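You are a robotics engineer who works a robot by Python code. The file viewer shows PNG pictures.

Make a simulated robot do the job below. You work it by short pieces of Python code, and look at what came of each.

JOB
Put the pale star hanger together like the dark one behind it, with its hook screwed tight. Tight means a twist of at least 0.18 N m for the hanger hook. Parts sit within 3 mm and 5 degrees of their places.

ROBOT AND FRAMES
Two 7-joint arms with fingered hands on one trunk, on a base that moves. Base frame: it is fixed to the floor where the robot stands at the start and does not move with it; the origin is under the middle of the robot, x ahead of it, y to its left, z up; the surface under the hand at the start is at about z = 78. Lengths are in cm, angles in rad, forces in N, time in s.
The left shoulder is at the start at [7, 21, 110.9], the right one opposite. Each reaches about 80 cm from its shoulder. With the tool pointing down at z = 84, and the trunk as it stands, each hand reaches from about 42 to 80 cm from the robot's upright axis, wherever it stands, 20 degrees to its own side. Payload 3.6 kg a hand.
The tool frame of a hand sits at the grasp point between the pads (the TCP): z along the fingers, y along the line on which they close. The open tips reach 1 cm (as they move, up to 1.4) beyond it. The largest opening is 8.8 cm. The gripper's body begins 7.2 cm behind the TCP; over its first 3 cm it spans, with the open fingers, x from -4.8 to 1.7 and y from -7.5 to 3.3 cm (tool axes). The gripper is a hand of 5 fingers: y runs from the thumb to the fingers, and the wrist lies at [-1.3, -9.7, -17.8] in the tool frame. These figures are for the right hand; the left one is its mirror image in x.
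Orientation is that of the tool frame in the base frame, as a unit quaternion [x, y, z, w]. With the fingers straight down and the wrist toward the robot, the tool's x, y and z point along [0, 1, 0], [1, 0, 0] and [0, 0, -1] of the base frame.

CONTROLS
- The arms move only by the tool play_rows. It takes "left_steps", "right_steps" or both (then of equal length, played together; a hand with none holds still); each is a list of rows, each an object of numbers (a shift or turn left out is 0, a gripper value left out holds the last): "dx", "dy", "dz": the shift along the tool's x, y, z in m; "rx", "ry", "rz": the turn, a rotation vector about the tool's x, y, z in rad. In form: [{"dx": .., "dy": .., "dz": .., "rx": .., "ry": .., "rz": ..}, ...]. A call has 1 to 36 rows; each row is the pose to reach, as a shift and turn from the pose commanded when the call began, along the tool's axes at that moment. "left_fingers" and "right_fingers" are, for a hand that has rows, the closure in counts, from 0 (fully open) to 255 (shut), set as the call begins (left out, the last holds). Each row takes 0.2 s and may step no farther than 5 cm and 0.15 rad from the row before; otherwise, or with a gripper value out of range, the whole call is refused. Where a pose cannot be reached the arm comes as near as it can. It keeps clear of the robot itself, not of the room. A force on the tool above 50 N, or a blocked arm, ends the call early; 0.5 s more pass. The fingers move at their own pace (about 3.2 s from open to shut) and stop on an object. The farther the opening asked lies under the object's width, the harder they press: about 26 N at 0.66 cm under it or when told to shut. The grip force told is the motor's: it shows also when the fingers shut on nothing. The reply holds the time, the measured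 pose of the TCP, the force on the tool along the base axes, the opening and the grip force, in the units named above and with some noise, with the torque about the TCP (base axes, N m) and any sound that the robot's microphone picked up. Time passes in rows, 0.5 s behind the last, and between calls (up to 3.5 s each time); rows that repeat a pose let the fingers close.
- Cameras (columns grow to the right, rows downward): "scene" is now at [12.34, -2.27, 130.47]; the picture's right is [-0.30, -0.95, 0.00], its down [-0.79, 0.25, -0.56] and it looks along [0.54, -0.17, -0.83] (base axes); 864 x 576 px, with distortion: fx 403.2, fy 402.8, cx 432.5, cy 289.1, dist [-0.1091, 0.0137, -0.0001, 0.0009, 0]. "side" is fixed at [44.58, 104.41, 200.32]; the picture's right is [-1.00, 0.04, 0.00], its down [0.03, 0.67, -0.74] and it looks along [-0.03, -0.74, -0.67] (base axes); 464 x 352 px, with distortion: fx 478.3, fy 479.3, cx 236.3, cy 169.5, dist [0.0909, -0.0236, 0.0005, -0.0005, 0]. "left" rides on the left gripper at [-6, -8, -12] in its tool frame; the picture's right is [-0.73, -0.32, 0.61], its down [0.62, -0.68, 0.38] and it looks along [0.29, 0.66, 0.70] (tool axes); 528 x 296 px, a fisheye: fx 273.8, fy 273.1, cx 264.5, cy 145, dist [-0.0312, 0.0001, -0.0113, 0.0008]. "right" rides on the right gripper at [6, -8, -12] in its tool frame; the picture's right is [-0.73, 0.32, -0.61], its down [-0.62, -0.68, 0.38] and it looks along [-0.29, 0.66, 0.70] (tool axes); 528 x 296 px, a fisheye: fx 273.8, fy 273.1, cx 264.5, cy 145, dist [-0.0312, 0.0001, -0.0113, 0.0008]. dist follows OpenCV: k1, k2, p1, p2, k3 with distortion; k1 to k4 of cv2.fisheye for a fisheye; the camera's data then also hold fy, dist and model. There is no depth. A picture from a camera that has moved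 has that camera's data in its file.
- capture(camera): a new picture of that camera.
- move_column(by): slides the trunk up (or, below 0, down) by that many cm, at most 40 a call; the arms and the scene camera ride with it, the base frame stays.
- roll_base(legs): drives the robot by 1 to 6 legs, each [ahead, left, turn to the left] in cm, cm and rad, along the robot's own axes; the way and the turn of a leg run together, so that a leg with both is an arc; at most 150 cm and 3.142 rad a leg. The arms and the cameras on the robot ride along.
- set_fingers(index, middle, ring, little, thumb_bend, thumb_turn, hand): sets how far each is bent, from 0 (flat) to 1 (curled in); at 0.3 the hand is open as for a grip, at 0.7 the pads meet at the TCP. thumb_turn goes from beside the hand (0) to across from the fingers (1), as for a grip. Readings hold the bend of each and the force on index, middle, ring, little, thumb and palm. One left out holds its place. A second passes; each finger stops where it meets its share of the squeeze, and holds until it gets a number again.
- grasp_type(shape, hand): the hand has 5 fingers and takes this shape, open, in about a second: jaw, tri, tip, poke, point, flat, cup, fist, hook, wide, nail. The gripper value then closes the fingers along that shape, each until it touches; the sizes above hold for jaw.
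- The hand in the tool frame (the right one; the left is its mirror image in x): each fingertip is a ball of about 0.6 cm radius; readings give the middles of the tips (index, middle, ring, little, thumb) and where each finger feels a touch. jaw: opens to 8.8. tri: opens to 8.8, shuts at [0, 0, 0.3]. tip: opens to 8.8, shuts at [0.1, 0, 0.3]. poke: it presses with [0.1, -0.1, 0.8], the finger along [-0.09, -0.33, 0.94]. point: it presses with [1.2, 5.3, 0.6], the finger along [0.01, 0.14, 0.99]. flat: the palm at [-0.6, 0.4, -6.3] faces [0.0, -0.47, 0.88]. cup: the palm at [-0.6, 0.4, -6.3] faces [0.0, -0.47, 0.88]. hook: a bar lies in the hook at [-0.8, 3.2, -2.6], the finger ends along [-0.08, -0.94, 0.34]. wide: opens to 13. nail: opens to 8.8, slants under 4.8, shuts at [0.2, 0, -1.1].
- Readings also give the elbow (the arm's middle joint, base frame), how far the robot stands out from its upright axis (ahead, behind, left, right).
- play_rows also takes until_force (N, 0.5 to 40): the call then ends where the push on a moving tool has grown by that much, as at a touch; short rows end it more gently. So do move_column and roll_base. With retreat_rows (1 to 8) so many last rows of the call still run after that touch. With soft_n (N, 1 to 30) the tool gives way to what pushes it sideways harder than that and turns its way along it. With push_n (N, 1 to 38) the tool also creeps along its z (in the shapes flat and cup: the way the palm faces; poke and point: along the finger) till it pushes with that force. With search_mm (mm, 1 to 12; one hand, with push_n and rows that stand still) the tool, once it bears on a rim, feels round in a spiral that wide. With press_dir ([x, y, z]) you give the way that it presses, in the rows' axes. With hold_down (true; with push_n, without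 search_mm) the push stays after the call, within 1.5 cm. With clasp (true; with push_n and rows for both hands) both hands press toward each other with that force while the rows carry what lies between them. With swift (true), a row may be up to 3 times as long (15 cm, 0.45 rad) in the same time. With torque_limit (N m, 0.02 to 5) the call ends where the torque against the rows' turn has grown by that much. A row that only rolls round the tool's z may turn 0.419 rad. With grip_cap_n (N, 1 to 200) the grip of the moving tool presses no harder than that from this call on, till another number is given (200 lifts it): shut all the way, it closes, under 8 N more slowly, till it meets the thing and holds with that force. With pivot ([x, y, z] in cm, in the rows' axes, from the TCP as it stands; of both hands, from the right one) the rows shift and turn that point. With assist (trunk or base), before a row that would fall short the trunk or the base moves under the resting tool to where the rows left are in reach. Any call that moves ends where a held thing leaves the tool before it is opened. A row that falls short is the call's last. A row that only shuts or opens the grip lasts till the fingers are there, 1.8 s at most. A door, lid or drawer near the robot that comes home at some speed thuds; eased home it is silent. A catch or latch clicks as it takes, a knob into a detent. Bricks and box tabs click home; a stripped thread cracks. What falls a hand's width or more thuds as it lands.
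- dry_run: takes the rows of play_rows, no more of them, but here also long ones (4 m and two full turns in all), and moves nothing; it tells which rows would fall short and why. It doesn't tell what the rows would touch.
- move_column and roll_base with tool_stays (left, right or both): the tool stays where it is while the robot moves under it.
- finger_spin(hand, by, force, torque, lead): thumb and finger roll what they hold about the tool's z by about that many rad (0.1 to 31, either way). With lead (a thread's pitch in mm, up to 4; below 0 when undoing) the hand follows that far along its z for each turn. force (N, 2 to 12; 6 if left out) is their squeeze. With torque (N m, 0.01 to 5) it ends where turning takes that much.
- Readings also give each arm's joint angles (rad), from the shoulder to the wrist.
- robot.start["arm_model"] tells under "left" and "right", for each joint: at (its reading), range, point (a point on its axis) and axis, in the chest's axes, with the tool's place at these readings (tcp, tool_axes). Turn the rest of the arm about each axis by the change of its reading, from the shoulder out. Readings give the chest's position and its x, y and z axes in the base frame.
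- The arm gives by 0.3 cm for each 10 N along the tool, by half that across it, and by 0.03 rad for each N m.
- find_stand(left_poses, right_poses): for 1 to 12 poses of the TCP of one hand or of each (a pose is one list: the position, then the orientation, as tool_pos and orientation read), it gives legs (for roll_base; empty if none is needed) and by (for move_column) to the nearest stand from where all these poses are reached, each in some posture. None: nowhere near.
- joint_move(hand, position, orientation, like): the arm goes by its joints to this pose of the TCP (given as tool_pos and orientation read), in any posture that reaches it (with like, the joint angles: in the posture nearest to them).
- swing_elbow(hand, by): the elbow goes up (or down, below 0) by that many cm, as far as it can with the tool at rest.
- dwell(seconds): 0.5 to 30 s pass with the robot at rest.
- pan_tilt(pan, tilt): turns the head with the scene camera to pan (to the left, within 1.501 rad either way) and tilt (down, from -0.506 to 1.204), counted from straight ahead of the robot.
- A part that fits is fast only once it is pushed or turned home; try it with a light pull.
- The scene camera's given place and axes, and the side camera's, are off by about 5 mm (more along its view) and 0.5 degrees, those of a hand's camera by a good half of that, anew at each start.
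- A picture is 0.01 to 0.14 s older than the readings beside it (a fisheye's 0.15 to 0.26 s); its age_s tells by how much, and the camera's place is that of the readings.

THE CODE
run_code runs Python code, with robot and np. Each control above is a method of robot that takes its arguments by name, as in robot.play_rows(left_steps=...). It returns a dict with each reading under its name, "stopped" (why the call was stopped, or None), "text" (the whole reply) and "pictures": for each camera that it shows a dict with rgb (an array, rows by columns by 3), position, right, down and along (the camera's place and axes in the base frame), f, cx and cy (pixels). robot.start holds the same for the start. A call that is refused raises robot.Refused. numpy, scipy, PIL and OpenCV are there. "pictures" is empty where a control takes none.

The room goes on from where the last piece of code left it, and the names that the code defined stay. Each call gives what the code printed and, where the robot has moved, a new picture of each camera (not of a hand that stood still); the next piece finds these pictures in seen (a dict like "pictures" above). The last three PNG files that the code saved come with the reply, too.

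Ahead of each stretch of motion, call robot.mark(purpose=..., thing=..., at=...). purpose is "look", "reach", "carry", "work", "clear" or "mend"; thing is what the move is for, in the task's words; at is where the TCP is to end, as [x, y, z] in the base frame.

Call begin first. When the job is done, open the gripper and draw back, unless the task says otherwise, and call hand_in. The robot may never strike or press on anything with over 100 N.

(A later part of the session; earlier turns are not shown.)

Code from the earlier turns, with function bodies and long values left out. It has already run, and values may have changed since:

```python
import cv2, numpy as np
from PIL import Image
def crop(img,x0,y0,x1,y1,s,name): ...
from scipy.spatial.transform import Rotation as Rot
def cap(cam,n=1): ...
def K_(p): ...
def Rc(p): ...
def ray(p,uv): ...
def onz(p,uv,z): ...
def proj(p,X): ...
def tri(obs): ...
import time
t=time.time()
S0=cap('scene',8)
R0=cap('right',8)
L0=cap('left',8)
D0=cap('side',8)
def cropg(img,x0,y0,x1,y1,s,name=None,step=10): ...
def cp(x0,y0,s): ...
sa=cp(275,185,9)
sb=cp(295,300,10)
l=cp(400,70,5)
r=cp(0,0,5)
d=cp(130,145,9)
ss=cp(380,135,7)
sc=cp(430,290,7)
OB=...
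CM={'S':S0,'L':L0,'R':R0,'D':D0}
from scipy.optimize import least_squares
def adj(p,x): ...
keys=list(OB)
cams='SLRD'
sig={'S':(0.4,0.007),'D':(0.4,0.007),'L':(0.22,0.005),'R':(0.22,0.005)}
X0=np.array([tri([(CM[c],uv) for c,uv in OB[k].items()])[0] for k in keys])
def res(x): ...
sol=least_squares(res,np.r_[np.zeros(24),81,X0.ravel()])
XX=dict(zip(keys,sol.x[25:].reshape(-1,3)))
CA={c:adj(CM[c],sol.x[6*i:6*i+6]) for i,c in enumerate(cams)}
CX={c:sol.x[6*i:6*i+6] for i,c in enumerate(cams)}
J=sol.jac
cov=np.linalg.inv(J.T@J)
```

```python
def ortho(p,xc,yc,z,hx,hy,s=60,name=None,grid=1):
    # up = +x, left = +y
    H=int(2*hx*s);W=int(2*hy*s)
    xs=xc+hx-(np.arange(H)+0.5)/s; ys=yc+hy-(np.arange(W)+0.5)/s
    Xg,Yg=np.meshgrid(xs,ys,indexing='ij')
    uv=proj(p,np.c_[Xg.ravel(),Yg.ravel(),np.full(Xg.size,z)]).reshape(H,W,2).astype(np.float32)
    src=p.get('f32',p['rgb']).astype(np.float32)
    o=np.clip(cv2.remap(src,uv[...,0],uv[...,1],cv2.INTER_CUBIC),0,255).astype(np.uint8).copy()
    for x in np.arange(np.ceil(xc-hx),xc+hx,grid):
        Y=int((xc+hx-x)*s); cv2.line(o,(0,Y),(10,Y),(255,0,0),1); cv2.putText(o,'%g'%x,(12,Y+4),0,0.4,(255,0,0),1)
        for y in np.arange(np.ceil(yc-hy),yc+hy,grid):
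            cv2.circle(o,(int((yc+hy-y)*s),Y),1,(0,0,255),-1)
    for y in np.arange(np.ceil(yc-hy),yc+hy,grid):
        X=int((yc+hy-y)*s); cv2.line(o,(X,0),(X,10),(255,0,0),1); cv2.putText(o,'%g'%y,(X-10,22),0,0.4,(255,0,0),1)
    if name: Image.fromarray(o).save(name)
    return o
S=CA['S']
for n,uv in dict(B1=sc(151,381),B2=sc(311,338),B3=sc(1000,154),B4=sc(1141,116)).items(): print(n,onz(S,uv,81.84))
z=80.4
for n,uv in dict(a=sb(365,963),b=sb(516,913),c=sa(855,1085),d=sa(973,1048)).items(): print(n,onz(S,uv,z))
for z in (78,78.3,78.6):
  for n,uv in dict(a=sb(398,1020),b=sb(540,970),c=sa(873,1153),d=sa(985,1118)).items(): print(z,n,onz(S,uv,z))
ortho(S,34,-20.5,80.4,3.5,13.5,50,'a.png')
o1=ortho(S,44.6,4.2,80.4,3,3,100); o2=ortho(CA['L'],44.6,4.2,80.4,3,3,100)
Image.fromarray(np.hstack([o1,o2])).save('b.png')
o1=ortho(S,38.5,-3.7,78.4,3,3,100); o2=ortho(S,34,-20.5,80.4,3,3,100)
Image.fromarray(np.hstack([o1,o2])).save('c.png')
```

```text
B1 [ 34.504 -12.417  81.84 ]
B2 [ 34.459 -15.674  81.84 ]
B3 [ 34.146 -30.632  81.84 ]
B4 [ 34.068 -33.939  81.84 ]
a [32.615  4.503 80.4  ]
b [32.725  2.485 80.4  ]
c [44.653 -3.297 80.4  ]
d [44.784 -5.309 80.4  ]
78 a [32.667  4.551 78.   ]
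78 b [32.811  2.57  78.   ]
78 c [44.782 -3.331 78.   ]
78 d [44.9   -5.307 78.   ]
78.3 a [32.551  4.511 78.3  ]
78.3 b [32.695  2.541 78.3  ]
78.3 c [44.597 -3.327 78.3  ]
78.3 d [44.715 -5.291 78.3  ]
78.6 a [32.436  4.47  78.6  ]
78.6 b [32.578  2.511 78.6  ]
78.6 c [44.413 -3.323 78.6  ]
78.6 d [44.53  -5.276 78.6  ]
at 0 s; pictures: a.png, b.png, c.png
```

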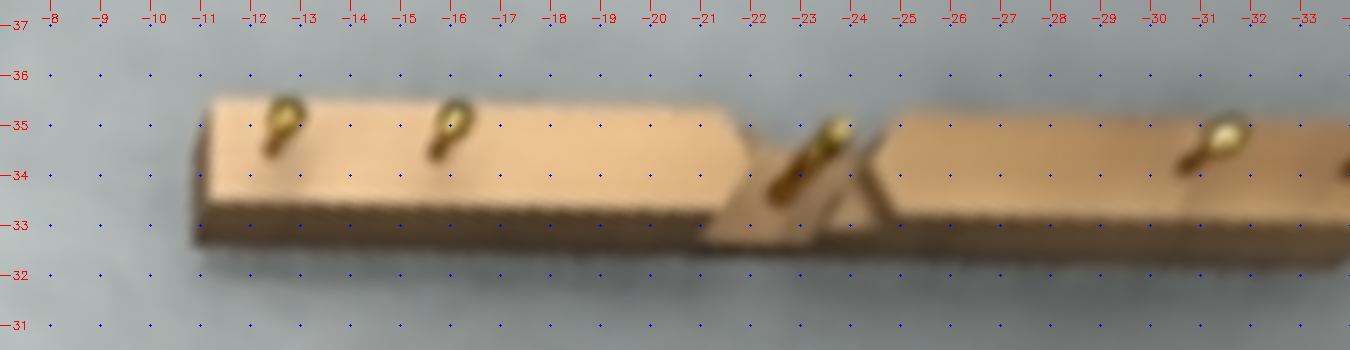

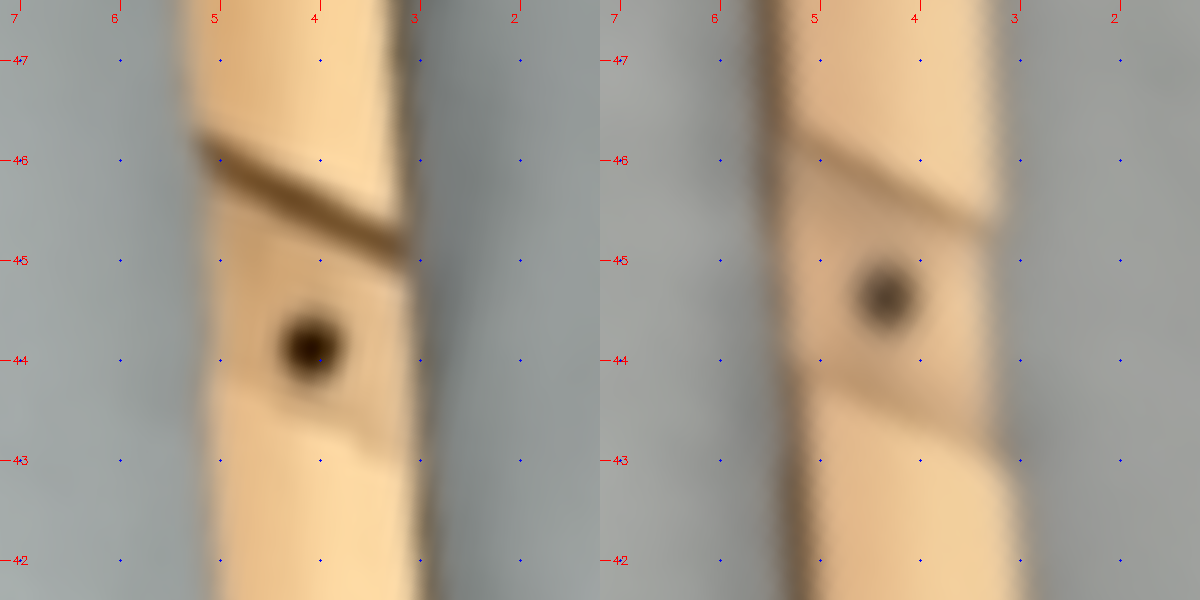

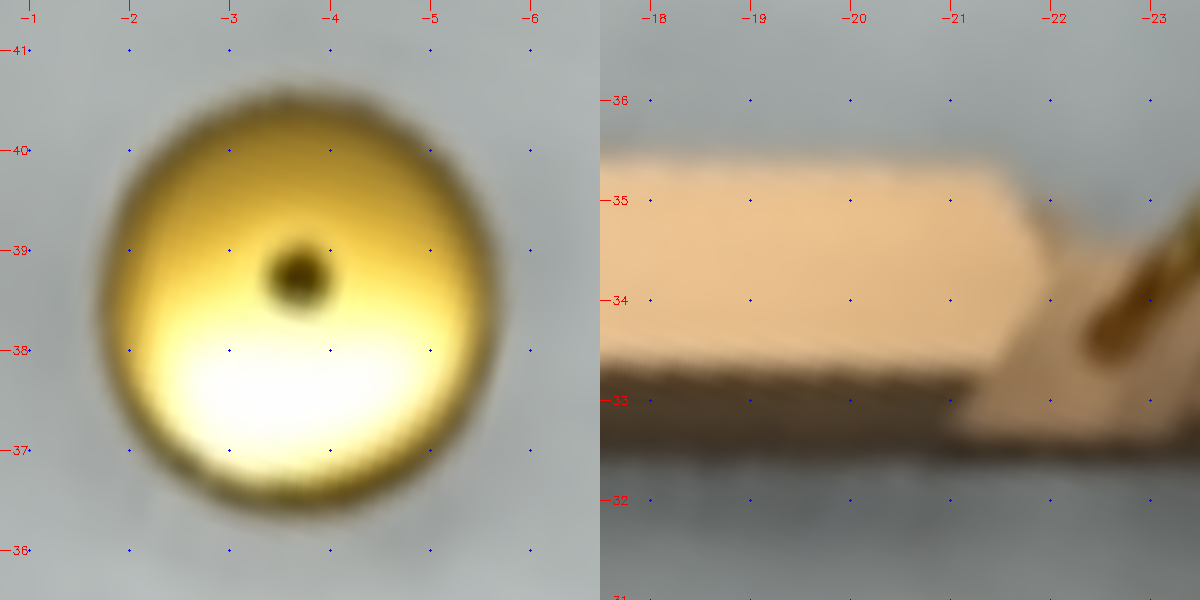

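```python
def vplane(p,c,ang,hw,z0,z1,s=70):
    H=int((z1-z0)*s);W=int(2*hw*s)
    zs=z1-(np.arange(H)+0.5)/s; us=-hw+(np.arange(W)+0.5)/s
    Z,U=np.meshgrid(zs,us,indexing='ij')
    pts=np.c_[c[0]+U.ravel()*np.cos(ang),c[1]+U.ravel()*np.sin(ang),Z.ravel()]
    uv=proj(p,pts).reshape(H,W,2).astype(np.float32)
    src=p.get('f32',p['rgb']).astype(np.float32)
    o=np.clip(cv2.remap(src,uv[...,0],uv[...,1],cv2.INTER_CUBIC),0,255).astype(np.uint8).copy()
    for z in np.arange(np.ceil(z0),z1):
        Y=int((z1-z)*s); cv2.putText(o,'%g'%z,(2,Y+4),0,0.4,(255,0,0),1)
        for u in np.arange(np.ceil(-hw),hw): cv2.circle(o,(int((u+hw)*s),Y),1,(0,0,255) if u else (255,0,0),-1)
    return o
print('tip',tri([(CA['S'],sa(353,270)),(CA['R'],r(310,160)),(CA['L'],l(196,255))]))
print('neck',tri([(CA['S'],sa(303,448)),(CA['R'],r(279,228)),(CA['L'],l(153,355))]))
hk=(61.7,3.66)
tipp=tri([(CA['S'],sa(353,270)),(CA['R'],r(310,160))])[0]
ang=np.arctan2(tipp[1]-hk[1],tipp[0]-hk[0]); print(np.degrees(ang))
Image.fromarray(np.hstack([vplane(CA[c],hk,ang,3.3,77,89) for c in 'SLR'])).save('a.png')
sc_=np.mean([XX[k] for k in keys if k[0]=='S'],0); print(sc_)
Image.fromarray(np.hstack([vplane(CA['D'],sc_,0,3.3,77,92),vplane(CA['S'],sc_,np.radians(-112),3.3,77,92),vplane(CA['S'],(34.3,-23.17),np.radians(-134),3.3,77,92)])).save('b.png')
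print(onz(S,[(291,436),(623,337),(263,188),(500,141)],78.1))
```

```text
tip (array([61.216,  1.725, 84.727]), array([0.08, 0.04, 0.1 ]))
neck (array([61.756,  3.648, 80.003]), array([0.05, 0.07, 0.1 ]))
-105.36136903240612
[ 62.167 -23.134  81.843]
[[ 29.637  10.823  78.1  ]
 [ 29.477 -38.107  78.1  ]
 [ 78.55   11.074  78.1  ]
 [ 78.46  -38.697  78.1  ]]
at 0 s; pictures: a.png, b.png
```

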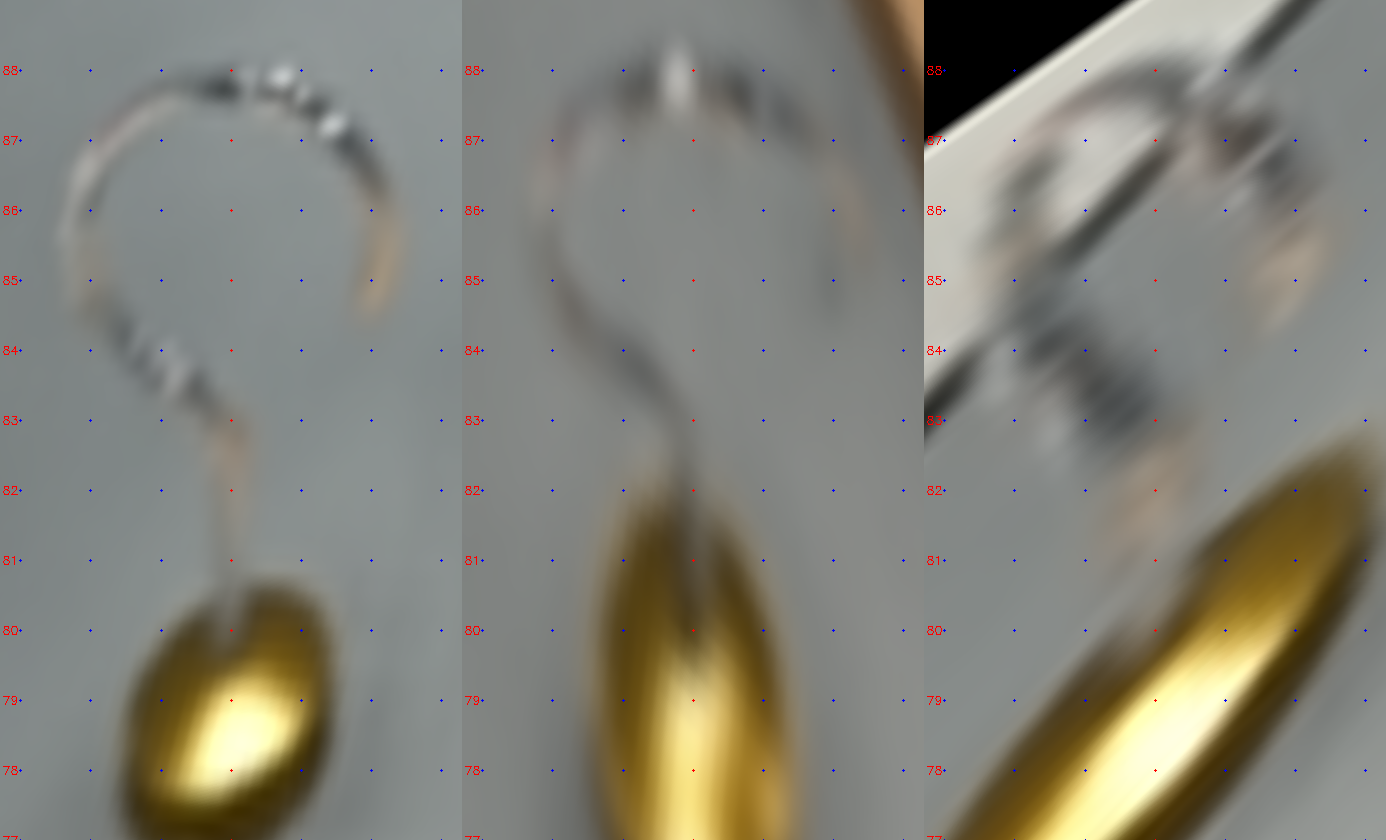

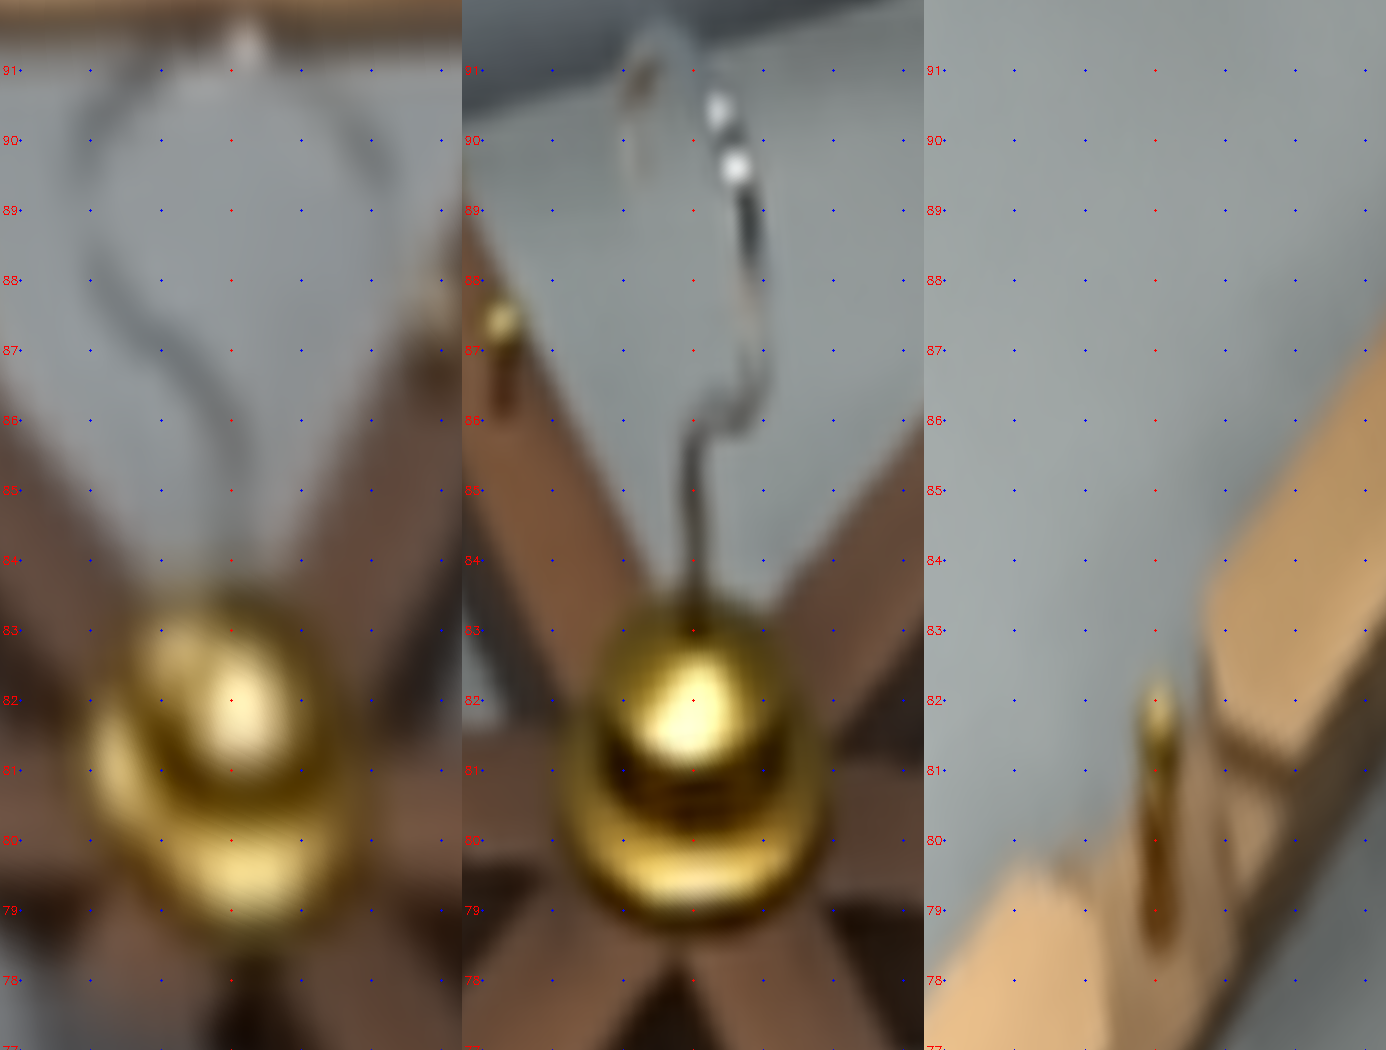

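```python
def Rdown(psi):
    p=np.radians(psi); y=np.array([np.cos(p),np.sin(p),0]); z=np.array([0,0,-1.]); return np.c_[np.cross(y,z),y,z]
def quat(R): return [float(v) for v in Rot.from_matrix(R).as_quat()]
def pose(p,R): return [float(v) for v in p]+quat(R)
tests={
'Rmid':dict(right_poses=[pose((49.3,4.4,79.5),Rdown(93)),pose((38.3,-25.6,79.5),Rdown(58.8)),pose((38.3,-25.6,86),Rdown(58.8))]),
'Rtop':dict(right_poses=[pose((61.4,-3.4,79.5),Rdown(93)),pose((38.4,-20.9,79.5),Rdown(118.8)),pose((38.4,-20.9,86),Rdown(118.8))]),
'Ltop':dict(left_poses=[pose((61.4,-3.4,79.5),Rdown(-87)),pose((38.4,-20.9,79.5),Rdown(-61.2)),pose((38.4,-20.9,86),Rdown(-61.2))]),
'Rscrew':dict(right_poses=[pose((34.3,-23.2,89),Rdown(a)) for a in (-30,0,30,60,90,120,150)]),
}
for k,v in tests.items():
    o=robot.find_stand(**v); print(k,o['text'])
AM=robot.start['arm_model']
def fk(h,q,all_=False):
    m=AM[h]; R=np.eye(3); t=np.zeros(3); pts=[]
    for i in range(7):
        a=np.array(m['axis'][i]);a=a/np.linalg.norm(a);p=np.array(m['point'][i])
        pts.append(R@p+t)
        Ri=Rot.from_rotvec(a*(q[i]-m['at'][i])).as_matrix()
        t=R@(p-Ri@p)+t; R=R@Ri
    T=R@np.array(m['tcp'])+t; Rt=R@np.array(m['tool_axes']).T
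    return (T,Rt,np.array(pts)) if all_ else (T,Rt)
def ik(h,p,R,chest,q0=None,marg=0.03):
    m=AM[h]; rg=np.array(m['range']); lo=rg[:,0]+marg;hi=rg[:,1]-marg
    q0=np.clip(np.array(m['at'] if q0 is None else q0),lo+1e-4,hi-1e-4)
    def f(q):
        T,Rt=fk(h,q); return np.r_[T+chest-p,20*Rot.from_matrix(Rt@R.T).as_rotvec(),0.05*(q-q0)]
    s=least_squares(f,q0,bounds=(lo,hi),max_nfev=60)
    return s.x,np.linalg.norm(s.fun[:6])
ch=np.array(robot.start['chest position'])
for dx,dy,dz in [(0,0,0),(-10,0,0),(-10,-10,0)]:
    print(dx,dy,dz)
    for seq in (range(0,200,30),range(-30,-100,-30)):
        q=None
        for a in seq:
            q,e=ik('right',np.array([34.3,-23.2,89]),Rdown(a),ch+[dx,dy,dz],q); print('  ',a,round(e,2),q,fk('right',q,True)[2][3]+ch+[dx,dy,dz])
```

```text
Rmid legs: []
by: 0.0
Rtop legs: [[7.5, 0.0, 0.0], [0.0, 0.0, 0.262]]
by: 0.0
Ltop legs: [[7.5, -7.5, 0.0]]
by: -10.0
Rscrew legs: [[-7.5, 0.0, 0.0]]
by: 0.0
0 0 0
   0 4.94 [ 2.324  1.278 -2.536  2.483 -2.105  1.048 -1.852] [ 16.286 -49.871 116.274]
   30 2.43 [ 2.361  1.595 -2.536  2.483 -1.901  0.892 -2.706] [  9.384 -51.691 109.823]
   60 3.83 [ 2.314  1.396 -2.536  2.483 -1.818  0.778 -2.972] [ 13.778 -50.904 113.819]
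   90 10.31 [ 2.22   1.051 -2.536  2.483 -1.952  0.652 -2.972] [ 21.741 -46.79  119.053]
   120 16.31 [ 2.163  0.711 -2.536  2.483 -2.103  0.589 -2.972] [ 28.524 -39.754 122.489]
   150 21.63 [ 2.23   0.224 -2.536  2.483 -2.144  0.496 -2.972] [ 32.4   -26.177 127.562]
   180 18.55 [ 2.937 -0.371 -2.536  2.483 -2.832 -0.641 -2.783] [ 14.997  -8.295 137.776]
   -30 4.62 [ 2.298  0.785 -2.536  2.483 -2.005  1.3   -0.96 ] [ 25.68  -41.498 124.304]
   -60 1.81 [ 2.308  0.535 -2.536  2.483 -1.753  1.384 -0.357] [ 28.777 -35.189 127.433]
   -90 0.19 [ 2.306  0.465 -2.536  2.392 -1.457  1.384 -0.021] [ 29.478 -33.264 128.027]
-10 0 0
   0 0.0 [ 1.354  1.254 -1.496  2.364 -2.31   1.264 -1.922] [  9.118 -49.23  108.445]
   30 0.0 [ 1.359  1.35  -1.491  2.257 -1.976  0.914 -2.647] [  6.442 -50.275 109.083]
   60 4.2 [ 2.256  1.15  -2.536  2.233 -1.785  0.54  -2.972] [  9.42  -48.299 117.921]
   90 11.15 [ 2.19   1.006 -2.536  2.296 -2.052  0.489 -2.972] [ 12.916 -46.006 119.287]
   120 17.66 [ 2.133  0.837 -2.536  2.344 -2.309  0.48  -2.972] [ 16.705 -42.659 120.486]
   150 23.79 [ 2.207  0.51  -2.536  2.469 -2.36   0.601 -2.972] [ 20.605 -34.515 125.374]
   180 24.69 [ 2.937 -0.371 -2.536  2.483 -2.832 -0.421 -2.755] [  4.997  -8.295 137.776]
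   -30 0.0 [ 2.066  0.934 -2.295  2.346 -2.207  1.384 -1.114] [ 15.537 -44.339 118.709]
   -60 0.0 [ 2.215  0.592 -2.482  2.211 -1.829  1.384 -0.592] [ 19.531 -36.614 124.964]
   -90 0.35 [ 2.223  0.421 -2.536  2.017 -1.432  1.384 -0.315] [ 21.242 -31.997 126.416]
-10 -10 0
   0 0.0 [ 1.636  0.876 -1.802  2.344 -2.321  1.384 -1.555] [ 18.849 -52.737 111.659]
   30 0.0 [ 1.724  1.014 -1.899  2.298 -2.175  0.94  -2.163] [ 15.516 -55.567 112.791]
   60 0.51 [ 2.198  0.841 -2.488  2.164 -1.572  0.369 -2.972] [ 15.997 -52.661 121.809]
   90 7.01 [ 2.2    0.738 -2.536  2.237 -1.893  0.273 -2.972] [ 17.673 -50.385 122.984]
   120 13.06 [ 2.165  0.62  -2.536  2.275 -2.225  0.231 -2.972] [ 19.833 -47.463 123.43 ]
   150 15.22 [ 1.867  0.385 -2.536  1.291 -2.832 -1.384 -2.461] [ 25.51  -40.975 117.107]
   180 20.08 [ 1.939  0.294 -2.536  1.368 -2.832 -1.384 -2.711] [ 25.721 -38.296 119.419]
   -30 0.0 [ 2.064  0.51  -2.246  2.261 -2.027  1.384 -0.827] [ 22.431 -43.967 122.517]
   -60 0.0 [ 2.157  0.265 -2.345  2.085 -1.62   1.384 -0.457] [ 23.246 -37.02  125.89 ]
   -90 0.0 [ 2.182  0.116 -2.436  1.87  -1.209  1.384 -0.245] [ 23.399 -32.658 126.719]
at 0 s; pictures: scene, side
```

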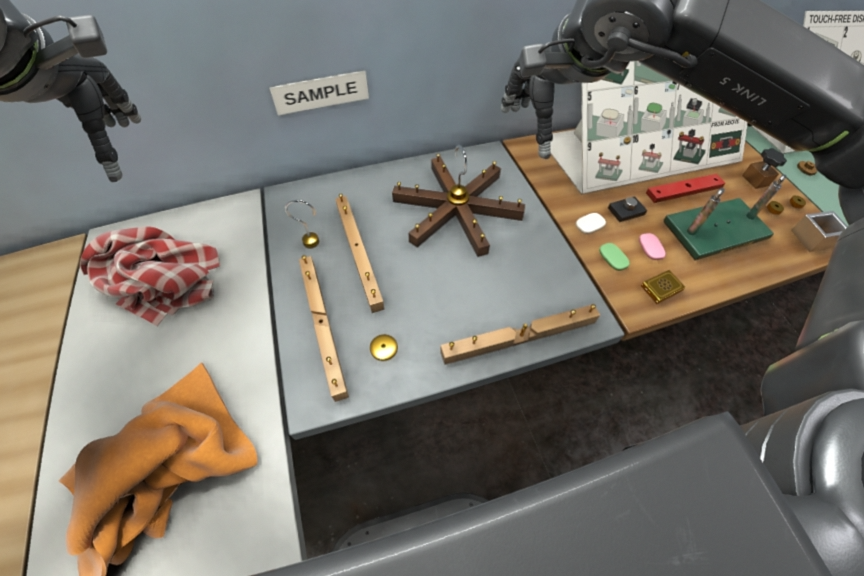

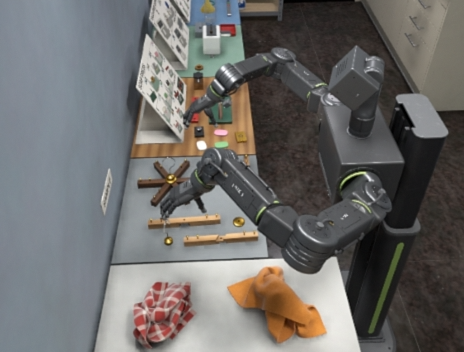

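```python
def rodr(a,th):
    K=np.array([[0,-a[2],a[1]],[a[2],0,-a[0]],[-a[1],a[0],0]]); return np.eye(3)+np.sin(th)*K+(1-np.cos(th))*K@K
AX={h:np.array(AM[h]['axis'])/np.linalg.norm(AM[h]['axis'],axis=1,keepdims=True) for h in AM}
PT={h:np.array(AM[h]['point']) for h in AM}
def fkj(h,q):
    m=AM[h]; R=np.eye(3); t=np.zeros(3); pts=np.zeros((7,3)); ax=np.zeros((7,3))
    for i in range(7):
        a=AX[h][i];p=PT[h][i]
        pts[i]=R@p+t; ax[i]=R@a
        Ri=rodr(a,q[i]-m['at'][i]); t=R@(p-Ri@p)+t; R=R@Ri
    T=R@np.array(m['tcp'])+t; Rt=R@np.array(m['tool_axes']).T
    J=np.vstack([np.cross(ax,T-pts).T,20*ax.T])
    return T,Rt,pts,J
RG=np.array(AM['right']['range'])
def ikf(h,p,R,chest,q0,it=60,center=0.15):
    q=np.array(q0,float); mid=RG.mean(1); half=(RG[:,1]-RG[:,0])/2
    for k in range(it):
        T,Rt,pts,J=fkj(h,q)
        E=R@Rt.T; w=cv2.Rodrigues(E)[0].ravel()
        e=np.r_[np.array(p)-chest-T,20*w]
        Ji=J.T@np.linalg.inv(J@J.T+1.0*np.eye(6))
        dq=Ji@e
        u=(q-mid)/half
        if k<it-8: dq+=(np.eye(7)-Ji@J)@(-center*u**7/half*3)
        n=np.abs(dq).max()
        if n>0.25: dq*=0.25/n
        q=np.clip(q+dq,RG[:,0]+0.02,RG[:,1]-0.02)
    T,Rt,pts,J=fkj(h,q)
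    e=np.r_[np.array(p)-chest-T,20*cv2.Rodrigues(R@Rt.T)[0].ravel()]
    return q,np.linalg.norm(e),pts+chest
def margin(q): return np.minimum(q-RG[:,0],RG[:,1]-q).min()
qU=np.array([1.6,1.0,-1.4,1.8,1.3,-1.0,0.5])
for off in [(0,0,0),(0,0,10),(-10,-10,0),(-10,-10,10)]:
    c=ch+off; print('OFF',off)
    for n,h,p,a in [('Rmid g','right',(49.3,4.4,79.5),93),('Rmid p','right',(38.3,-25.6,79.5),58.8),('Rtop g','right',(61.4,-3.4,79.5),93),('Rtop p','right',(38.4,-20.9,79.5),118.8),
                    ('Lmid g','left',(49.3,4.4,79.5),-87),('Lmid p','left',(38.3,-25.6,79.5),-121),('Ltop g','left',(61.4,-3.4,79.5),-87),('Ltop p','left',(38.4,-20.9,79.5),-61)]:
        q,e,pts=ikf(h,p,Rdown(a),c,qU); print('  ',n,round(e,2),q,round(margin(q),2),pts[3])
    for seq in (range(30,200,30),range(0,-100,-30)):
        q=qU
        for a in seq:
            q,e,pts=ikf('right',np.array([34.3,-23.2,89]),Rdown(a),c,q); print('  ',a,round(e,2),q,round(margin(q),2),pts[3])
```

```text
OFF (0, 0, 0)
   Rmid g 0.0 [ 1.266  0.372 -1.566  1.447  1.704 -0.897 -0.697] 0.52 [ 35.343 -29.416 102.041]
   Rmid p 0.0 [ 1.043  1.456 -1.503  2.159  1.538 -0.622 -0.449] 0.35 [ 12.679 -51.125 107.808]
   Rtop g 0.0 [ 1.32   0.195 -1.536  0.684  2.065 -1.147 -1.327] 0.27 [ 36.783 -24.081 103.398]
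   Rtop p 0.0 [ 1.382  1.089 -1.777  1.867  2.06  -1.122 -1.523] 0.29 [ 23.383 -46.846 107.164]
   Lmid g 0.0 [ 1.242  0.629 -1.541  1.612  1.696 -0.881 -0.688] 0.53 [ 32.193  36.758 102.404]
   Lmid p 0.0 [ 1.251 -0.308 -1.62   0.965  1.828 -1.032 -0.997] 0.09 [ 33.933   9.017 101.845]
   Ltop g 0.0 [ 1.294  0.053 -1.465  0.634  1.92  -1.063 -1.134] 0.35 [ 36.756  19.814 102.779]
   Ltop p 0.0 [ 1.275 -0.036 -1.725  1.637  0.808 -0.964  0.819] 0.37 [ 36.158  17.102 101.566]
   30 5.33 [ 1.245  1.634 -1.456  2.493  1.048 -0.887  0.609] 0.02 [  8.039 -51.781 110.865]
   60 0.0 [ 1.184  1.599 -1.361  2.429  1.618 -0.821 -0.286] 0.08 [  9.097 -51.728 110.67 ]
   90 0.0 [ 1.24   1.468 -1.374  2.246  1.975 -1.063 -0.946] 0.27 [ 12.903 -51.202 109.447]
   120 0.0 [ 1.756  1.284 -1.922  2.098  2.182 -1.261 -1.449] 0.15 [ 18.318 -49.637 111.965]
   150 0.0 [ 2.044  1.023 -2.296  2.011  2.319 -1.366 -1.932] 0.05 [ 23.786 -46.028 117.311]
   180 0.21 [ 2.182  0.744 -2.505  2.003  2.351 -1.394 -2.38 ] 0.02 [ 27.796 -40.489 122.602]
   0 10.74 [ 1.363  1.525 -1.592  2.493  0.73  -1.302  1.339] 0.02 [ 11.253 -51.494 109.905]
   -30 9.49 [ 2.325  0.972 -2.546  2.493  0.87  -1.394  2.276] 0.02 [ 22.24  -45.407 121.886]
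   -60 3.61 [ 2.33   0.577 -2.546  2.493  1.292 -1.394  2.855] 0.02 [ 27.963 -36.337 127.458]
   -90 3.27 [ 2.349  0.41  -2.546  2.394  1.707 -1.316  2.982] 0.02 [ 29.178 -31.699 129.409]
OFF (0, 0, 10)
   Rmid g 0.0 [ 1.052  0.286 -1.528  1.219  1.642 -0.833 -0.897] 0.58 [ 33.413 -26.842 106.016]
   Rmid p 0.0 [ 0.841  1.298 -1.552  1.944  1.457 -0.42  -0.535] 0.57 [ 15.348 -49.738 113.517]
   Rtop g 1.28 [ 1.153 -0.092 -1.302  0.086  1.93  -1.175 -1.709] 0.05 [ 35.061 -15.359 109.312]
   Rtop p 0.0 [ 1.067  0.978 -1.659  1.661  1.953 -1.041 -1.657] 0.37 [ 24.057 -44.809 111.236]
   Lmid g 0.0 [ 1.027  0.538 -1.507  1.399  1.643 -0.798 -0.875] 0.62 [ 30.991  34.287 106.638]
   Lmid p 3.39 [ 1.007 -0.381 -1.575  0.603  1.721 -1.014 -1.278] 0.02 [ 30.215   6.952 106.243]
   Ltop g 1.71 [ 1.109 -0.066 -1.341  0.378  1.833 -0.984 -1.367] 0.34 [ 34.606  16.236 107.941]
   Ltop p 0.0 [ 0.933 -0.045 -1.65   1.425  0.585 -0.89   0.619] 0.36 [ 31.456  16.78  102.53 ]
   30 0.0 [ 0.925  1.501 -1.552  2.465  0.551 -0.716  0.819] 0.05 [ 11.108 -51.382 117.866]
   60 0.0 [ 0.915  1.493 -1.453  2.307  1.337 -0.586 -0.279] 0.21 [ 11.419 -51.345 117.927]
   90 0.0 [ 0.934  1.382 -1.378  2.136  1.818 -0.871 -1.07 ] 0.38 [ 14.261 -50.582 116.227]
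   120 0.0 [ 1.302  1.228 -1.729  1.993  2.001 -1.132 -1.547] 0.28 [ 19.492 -48.903 116.973]
   150 0.0 [ 1.649  1.005 -2.142  1.908  2.116 -1.257 -1.97 ] 0.16 [ 25.609 -45.574 120.778]
   180 0.0 [ 1.807  0.771 -2.365  1.9    2.115 -1.318 -2.333] 0.1 [ 30.29  -40.896 124.374]
   0 3.23 [ 0.964  1.371 -1.645  2.493  0.267 -1.199  1.487] 0.02 [ 14.268 -50.475 115.597]
   -30 2.74 [ 1.826  0.854 -2.546  2.493  0.482 -1.394  2.472] 0.02 [ 28.334 -43.035 123.979]
   -60 3.38 [ 1.913  0.537 -2.546  2.441  0.974 -1.394  2.982] 0.02 [ 33.45  -35.267 127.775]
   -90 6.24 [ 1.901  0.501 -2.505  2.28   1.374 -1.394  2.982] 0.02 [ 34.022 -34.195 127.699]
OFF (-10, -10, 0)
   Rmid g 1.31 [ 1.279 -0.268 -1.383  0.343  1.837 -1.085 -1.208] 0.13 [ 24.821 -20.094 103.133]
   Rmid p 0.0 [ 1.164  0.999 -1.501  1.886  1.384 -0.743 -0.174] 0.63 [ 14.629 -55.21  103.548]
   Rtop g 7.77 [ 1.305 -0.192 -1.318  0.172  1.907 -1.076 -1.469] 0.14 [ 25.787 -22.361 103.841]
   Rtop p 0.0 [ 1.418  0.635 -1.776  1.424  2.173 -1.14  -1.515] 0.27 [ 23.04  -46.892 106.314]
   Lmid g 0.0 [ 1.302  0.561 -1.538  1.039  2.053 -1.084 -1.25 ] 0.33 [ 23.611  24.944 103.671]
   Lmid p 0.0 [ 1.328 -0.134 -1.658  0.822  2.071 -1.149 -1.335] 0.26 [ 26.133   4.098 103.46 ]
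   Ltop g 5.85 [ 1.302  0.065 -1.318  0.305  1.924 -1.198 -1.461] 0.22 [ 26.944  10.264 103.443]
   Ltop p 0.0 [ 1.265  0.248 -1.623  1.582  1.036 -0.841  0.399] 0.57 [ 26.059  15.779 101.595]
   30 0.0 [ 1.557  1.034 -1.711  2.298  0.966 -1.017  0.915] 0.22 [ 15.189 -55.878 110.227]
   60 0.0 [ 1.481  1.067 -1.61   2.143  1.447 -0.851  0.044] 0.37 [ 14.326 -56.441 109.224]
   90 0.0 [ 1.491  0.982 -1.605  1.933  1.926 -0.987 -0.762] 0.43 [ 16.427 -54.881 109.239]
   120 0.0 [ 1.686  0.813 -1.858  1.723  2.274 -1.181 -1.401] 0.23 [ 20.1   -51.335 112.737]
   150 0.0 [ 1.865  0.576 -2.147  1.56   2.493 -1.368 -1.96 ] 0.05 [ 23.38  -45.636 117.253]
   180 2.04 [ 2.021  0.298 -2.437  1.486  2.623 -1.394 -2.504] 0.02 [ 24.886 -38.177 121.91 ]
   0 0.0 [ 1.971  0.775 -2.17   2.344  0.865 -1.19   1.766] 0.17 [ 19.399 -50.725 118.581]
   -30 0.0 [ 2.204  0.392 -2.398  2.261  1.169 -1.22   2.392] 0.17 [ 21.736 -40.881 126.391]
   -60 0.0 [ 2.268  0.144 -2.472  2.085  1.613 -1.213  2.685] 0.09 [ 21.932 -33.592 128.82 ]
   -90 0.02 [ 2.263  0.011 -2.546  1.87   2.043 -1.257  2.838] 0.02 [ 22.169 -29.667 128.633]
OFF (-10, -10, 10)
   Rmid g 4.36 [ 1.088 -0.265 -1.372  0.305  1.785 -0.943 -1.33 ] 0.14 [ 22.904 -20.202 108.014]
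   Rmid p 0.0 [ 0.976  0.893 -1.531  1.679  1.323 -0.569 -0.289] 0.83 [ 14.945 -53.06  108.942]
   Rtop g 12.19 [ 1.139 -0.25  -1.266  0.055  1.862 -1.024 -1.624] 0.02 [ 23.801 -20.698 109.535]
   Rtop p 0.0 [ 1.172  0.535 -1.694  1.194  2.072 -1.105 -1.665] 0.31 [ 22.609 -44.133 109.755]
   Lmid g 0.0 [ 1.093  0.395 -1.402  0.711  1.984 -1.072 -1.483] 0.34 [ 23.424  20.222 107.8  ]
   Lmid p 1.58 [ 1.1   -0.381 -1.52   0.201  1.935 -1.204 -1.713] 0.02 [ 21.547  -3.044 108.606]
   Ltop g 8.79 [ 1.133  0.066 -1.302  0.319  1.911 -1.054 -1.549] 0.28 [ 25.288  10.293 108.545]
   Ltop p 0.0 [ 1.032  0.189 -1.602  1.367  0.907 -0.717  0.268] 0.59 [ 23.364  13.971 105.076]
   30 0.0 [ 1.156  0.993 -1.609  2.184  0.655 -0.939  0.918] 0.33 [ 14.587 -55.089 113.06 ]
   60 0.0 [ 1.176  1.016 -1.577  2.037  1.219 -0.719  0.015] 0.48 [ 14.261 -55.517 113.698]
   90 0.0 [ 1.187  0.932 -1.53   1.832  1.763 -0.893 -0.86 ] 0.52 [ 16.233 -53.87  113.268]
   120 0.0 [ 1.398  0.775 -1.776  1.622  2.109 -1.105 -1.481] 0.31 [ 20.512 -50.405 116.215]
   150 0.0 [ 1.595  0.553 -2.077  1.456  2.324 -1.285 -2.004] 0.13 [ 24.507 -44.936 120.161]
   180 0.15 [ 1.719  0.327 -2.314  1.381  2.394 -1.394 -2.456] 0.02 [ 26.742 -38.8   123.361]
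   0 0.0 [ 1.545  0.782 -2.076  2.228  0.529 -1.229  1.779] 0.18 [ 20.567 -50.788 118.895]
   -30 0.0 [ 1.866  0.369 -2.423  2.15   0.885 -1.286  2.519] 0.13 [ 25.695 -40.265 127.348]
   -60 0.0 [ 1.935  0.142 -2.485  1.981  1.353 -1.262  2.847] 0.08 [ 26.448 -33.559 129.687]
   -90 0.5 [ 1.955  0.014 -2.546  1.769  1.82  -1.236  2.982] 0.02 [ 26.381 -29.776 130.187]
at 0 s; pictures: none, as the robot has not moved
```

```python
Mc=np.array([44.655,4.195]); Ma=3.02; Tc=np.array([56.735,-3.662]); Ta=3.03; Bc=np.array([34.295,-23.166]); Ba=88.83
def u2(a): return np.array([np.cos(np.radians(a)),np.sin(np.radians(a))])
g=Mc+4.7*u2(Ma)
q0=np.array(robot.start['right_joint angles'])
for tgt,psi in [((g[0],g[1],88),93),((g[0],g[1]-3,90),93)]:
    q1,e,pts=ikf('right',tgt,Rdown(psi),ch,qU); print(q1,e)
    for s in np.linspace(0,1,11):
        T,Rt,pts,J=fkj('right',q0+s*(q1-q0)); print(round(s,1),T+ch,Rt[:,2],'wrist',pts[5]+ch,'cam',T+ch+Rt@[6,-8,-12])
print(fkj('left',np.array(robot.start['left_joint angles']))[2]+ch)
```

```text
[ 1.469  0.401 -1.591  1.534  1.834 -0.951 -0.611] 1.4210854715202004e-14
0.0 [ 50.062 -26.406 102.259] [ 0.004 -0.001 -1.   ] wrist [ 40.308 -27.663 120.002] cam [ 42.005 -20.405 114.22 ]
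0.1 [ 47.856 -16.039 102.147] [-0.217  0.446 -0.868] wrist [ 42.258 -25.985 118.92 ] cam [ 42.705 -16.786 116.875]
0.2 [ 45.874  -7.718 105.949] [-0.397  0.777 -0.487] wrist [ 44.054 -24.138 117.723] cam [ 44.952 -14.969 119.754]
0.3 [ 46.318  -2.406 111.753] [-0.392  0.92   0.024] wrist [ 45.677 -22.138 116.424] cam [ 48.854 -14.619 121.157]
0.4 [ 50.02    0.012 116.679] [-0.144  0.871  0.47 ] wrist [ 47.111 -19.998 115.037] cam [ 53.442 -14.9   119.83 ]
0.5 [ 56.016   0.486 118.127] [0.28  0.692 0.666] wrist [ 48.341 -17.734 113.578] cam [ 57.103 -14.896 115.634]
0.6 [ 61.969   0.268 114.908] [0.709 0.469 0.526] wrist [ 49.355 -15.364 112.062] cam [ 58.38  -14.003 109.665]
0.7 [ 65.23    0.377 107.752] [0.955 0.276 0.106] wrist [ 50.144 -12.904 110.507] cam [ 56.712 -12.099 103.778]
0.8 [64.02   1.268 98.992] [ 0.896  0.144 -0.421] wrist [ 50.703 -10.372 108.931] cam [52.706 -9.475 99.751]
0.9 [58.204  2.799 91.599] [ 0.535  0.064 -0.842] wrist [ 51.029  -7.784 107.35 ] cam [47.838 -6.597 98.547]
1.0 [49.348  4.443 88.   ] [ 0.  0. -1.] wrist [ 51.12   -5.157 105.785] cam [ 43.775  -3.861 100.   ]
[ 1.52   0.489 -1.6    1.592  1.896 -0.973 -0.642] 3.236752363002273e-14
0.0 [ 50.062 -26.406 102.259] [ 0.004 -0.001 -1.   ] wrist [ 40.308 -27.663 120.002] cam [ 42.005 -20.405 114.22 ]
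0.1 [ 47.689 -16.182 102.324] [-0.215  0.448 -0.868] wrist [ 42.056 -26.177 119.054] cam [ 42.499 -16.972 117.036]
0.2 [ 45.603  -8.06  106.369] [-0.393  0.781 -0.485] wrist [ 43.683 -24.557 118.02 ] cam [ 44.578 -15.402 120.119]
0.3 [ 46.009  -3.04  112.445] [-0.386  0.922  0.029] wrist [ 45.176 -22.813 116.907] cam [ 48.355 -15.365 121.75 ]
0.4 [ 49.729  -1.014 117.62 ] [-0.136  0.868  0.477] wrist [ 46.524 -20.956 115.726] cam [ 52.872 -16.011 120.653]
0.5 [ 55.773  -1.004 119.259] [0.288 0.68  0.674] wrist [ 47.716 -19.    114.485] cam [ 56.517 -16.39  116.67 ]
0.6 [ 61.777  -1.694 116.169] [0.717 0.449 0.533] wrist [ 48.744 -16.955 113.196] cam [ 57.83  -15.857 110.893]
0.7 [ 65.069  -1.999 109.116] [0.962 0.25  0.111] wrist [ 49.603 -14.836 111.869] cam [ 56.238 -14.269 105.182]
0.8 [ 63.874  -1.414 100.487] [ 0.9    0.121 -0.419] wrist [ 50.286 -12.655 110.517] cam [ 52.343 -11.918 101.335]
0.9 [58.094 -0.077 93.302] [ 0.537  0.05  -0.842] wrist [ 50.792 -10.425 109.152] cam [ 47.629  -9.302 100.33 ]
1.0 [49.348  1.443 90.   ] [ 0.  0. -1.] wrist [ 51.12   -8.157 107.785] cam [ 43.775  -6.861 102.   ]
[[  7.04   14.28  110.83 ]
 [  7.04   21.08  110.83 ]
 [ 12.155  27.966 114.14 ]
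 [ 26.277  42.175 122.419]
 [ 33.458  35.805 124.185]
 [ 44.009  19.095 125.459]
 [ 47.34   19.104 121.08 ]]
at 0 s; pictures: none, as the robot has not moved
```

```python
ST=dict(robot.start)
def upd(o):
    ST.update({k:v for k,v in o.items() if k!='pictures'}); return o
def show(o,h='right',full=False):
    if full: print(o['text']); return
    print('t',o.get('time'),'stopped:',o.get('stopped'))
    for k in ('tool_pos','orientation','contact_force','moment','width','gripper_force','bend','finger forces','fingertips','joint angles'):
        print(' ',k,o.get(h+'_'+k))
    print('  chest',o.get('chest position'))
    known=set(robot.start)
    for k in o:
        if k not in known: print('  *',k,o[k])
robot.mark(purpose='reach',thing='middle bar of the pale hanger',at=[float(g[0]),float(g[1]),79.7])
o=upd(robot.grasp_type(shape='tri',hand='right')); show(o)
tgt=(48.5,0.0,95.0)
q1,e,pts=ikf('right',tgt,Rdown(85),ch,qU); print(q1,e)
try:
    o=upd(robot.joint_move(hand='right',position=list(tgt),orientation=quat(Rdown(85)),like=[float(v) for v in q1])); show(o,full=True)
except robot.Refused as ex: print('REF',ex)
```

```text
t 0.9 stopped: None
  tool_pos [50.32, -26.52, 102.04]
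  orientation [0.707, 0.707, -0.001, -0.001]
  contact_force [1.4, 0.7, 0.2]
  moment [0.04, -0.02, 0.01]
  width 8.63
  gripper_force 0.1
  bend [0.31, 0.3, 0.92, 0.92, 0.3, 0.97]
  finger forces [0.1, 0.1, 0.1, 0.1, 0.0, 0.0]
  fingertips [[0.68, 4.91, 0.21], [-0.67, 5.03, 0.3], [-2.13, -0.74, -4.29], [-3.13, -0.64, -4.68], [0.03, -4.97, 0.13]]
  joint angles [1.628, 1.187, -1.326, 2.086, -1.909, 1.412, -2.243]
  chest [0.33, 0.01, 110.8]
[ 1.638  0.572 -1.602  1.722  1.873 -0.964 -0.411] 1.4136585172983374e-14
time: 5.8
left_tool_pos: [54.1, 17.89, 107.53]
left_orientation: [0.707, 0.708, 0.0, -0.001]
left_contact_force: [0.4, -0.1, -0.2]
left_moment: [0.06, -0.03, -0.06]
left_width: 8.77
left_gripper_force: 0.1
left_shape: jaw
left_bend: [0.3, 0.3, 0.3, 0.3, 0.3, 0.97]
left_finger forces: [0.0, 0.1, 0.0, 0.0, 0.1, 0.1]
left_fingertips: [[-0.45, 4.94, 0.2], [0.88, 5.02, 0.31], [2.3, 5.0, 0.02], [3.53, 4.79, -1.59], [0.1, -4.94, 0.12]]
left_joint angles: [2.15, 0.846, -1.829, 1.89, 1.426, -1.293, 1.07]
left_elbow: [26.08, 41.67, 122.69]
right_tool_pos: [48.55, 0.06, 95.0]
right_orientation: [0.044, 0.999, 0.001, -0.001]
right_contact_force: [-0.2, 0.3, -0.8]
right_moment: [-0.05, -0.01, -0.04]
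right_width: 8.63
right_gripper_force: 0.0
right_shape: tri
right_bend: [0.31, 0.3, 0.95, 0.96, 0.3, 0.97]
right_finger forces: [0.0, 0.1, 0.1, 0.0, 0.1, 0.1]
right_fingertips: [[0.68, 4.91, 0.21], [-0.67, 5.03, 0.3], [-2.02, -0.58, -4.64], [-3.1, -0.71, -5.14], [0.03, -4.97, 0.13]]
right_joint angles: [1.593, 0.576, -1.538, 1.735, 1.824, -1.002, -0.386]
right_elbow: [34.3, -35.2, 111.75]
trunk travel left (down, up): [-64.4, 29.6]
robot x, y, heading: [0.26, 0.06, 0.001]
stands out: [60.4, 26.7, 49.2, 41.5]
chest position: [0.46, -0.02, 110.92]
chest axes: [[1.0, 0.0, -0.0031], [0.0, 1.0, -0.0004], [0.0031, 0.0004, 1.0]]
head pan, tilt: [-0.307, 0.97]
at 6 s; pictures: scene, right, side
```

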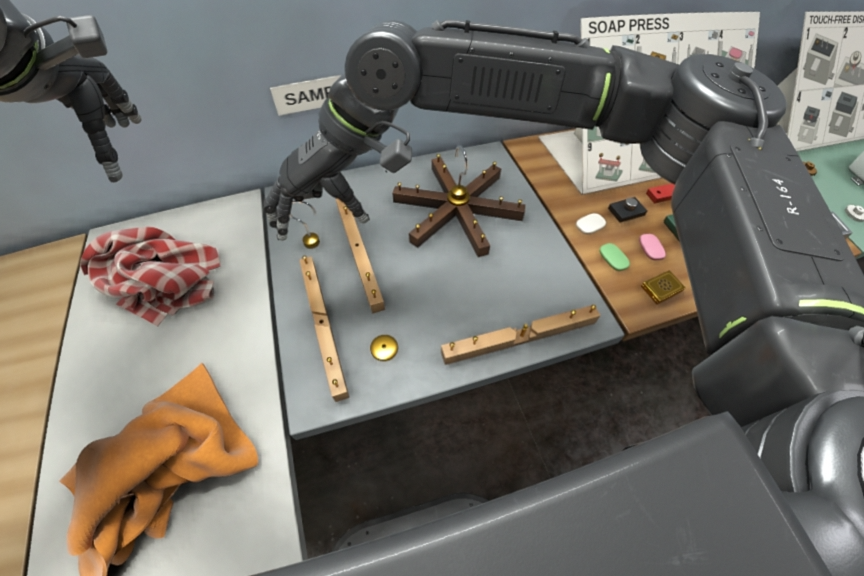

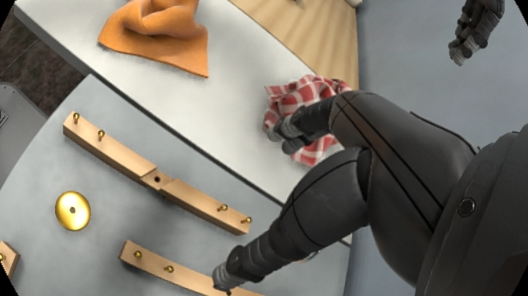

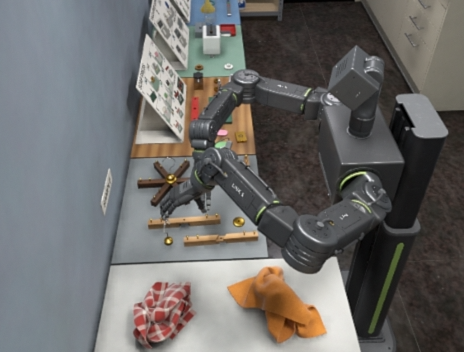

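```python
def cap(cam,n=6):
    ps=[robot.capture(camera=cam)['pictures'][cam] for i in range(n)]
    p=dict(ps[-1]); f=np.mean([q['rgb'].astype(np.float32) for q in ps],0)
    for k in ('position','right','down','along'): p[k]=np.mean([q[k] for q in ps],0)
    p['possd']=np.std([q['position'] for q in ps],0)
    p['rgb']=np.clip(f+0.5,0,255).astype(np.uint8); p['f32']=f
    return p
R1=cap('right'); S1=cap('scene'); print(R1['position'],R1['possd'],S1['position'],S1['possd'],S0['position'],R0['position'])
def patches(p,pts,name,half=9,s=14,labels=None):
    out=[]
    for i,uv in enumerate(pts):
        M=np.array([[1/s,0,uv[0]-half+0.5/s],[0,1/s,uv[1]-half+0.5/s]])
        c=cv2.warpAffine(p['f32'],M,(2*half*s,2*half*s),flags=cv2.INTER_CUBIC|cv2.WARP_INVERSE_MAP)
        c=np.clip(c,0,255).astype(np.uint8).copy(); m=half*s
        for k in range(-half,half+1,2):
            cv2.circle(c,(m+k*s,m),1,(255,0,0),-1); cv2.circle(c,(m,m+k*s),1,(255,0,0),-1)
        cv2.putText(c,'%s %.1f,%.1f'%(labels[i] if labels else i,uv[0],uv[1]),(3,14),0,0.45,(0,0,255),1)
        out.append(c)
    while len(out)%5: out.append(np.zeros_like(out[0]))
    Image.fromarray(np.vstack([np.hstack(out[i:i+5]) for i in range(0,len(out),5)])).save(name)
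R1a=adj(R1,CX['R'])
ks=['M1','M2','Mh','M3','M4','T4','T3','Dh']
XX['B1']=np.array([34.504,-12.417,81.84]); ks.append('B1')
patches(R1,proj(R1a,[XX[k] for k in ks]),'a.png',labels=ks)
cropg(R1['f32'],40,100,270,296,6,'b.png')
```

```text
[ 41.98  -7.29 107.02] [0. 0. 0.] [ 12.4   -2.18 130.55] [0. 0. 0.] [ 12.34  -2.27 130.47] [ 42.4  -20.4  114.15]
at 6 s; pictures: a.png, b.png
```

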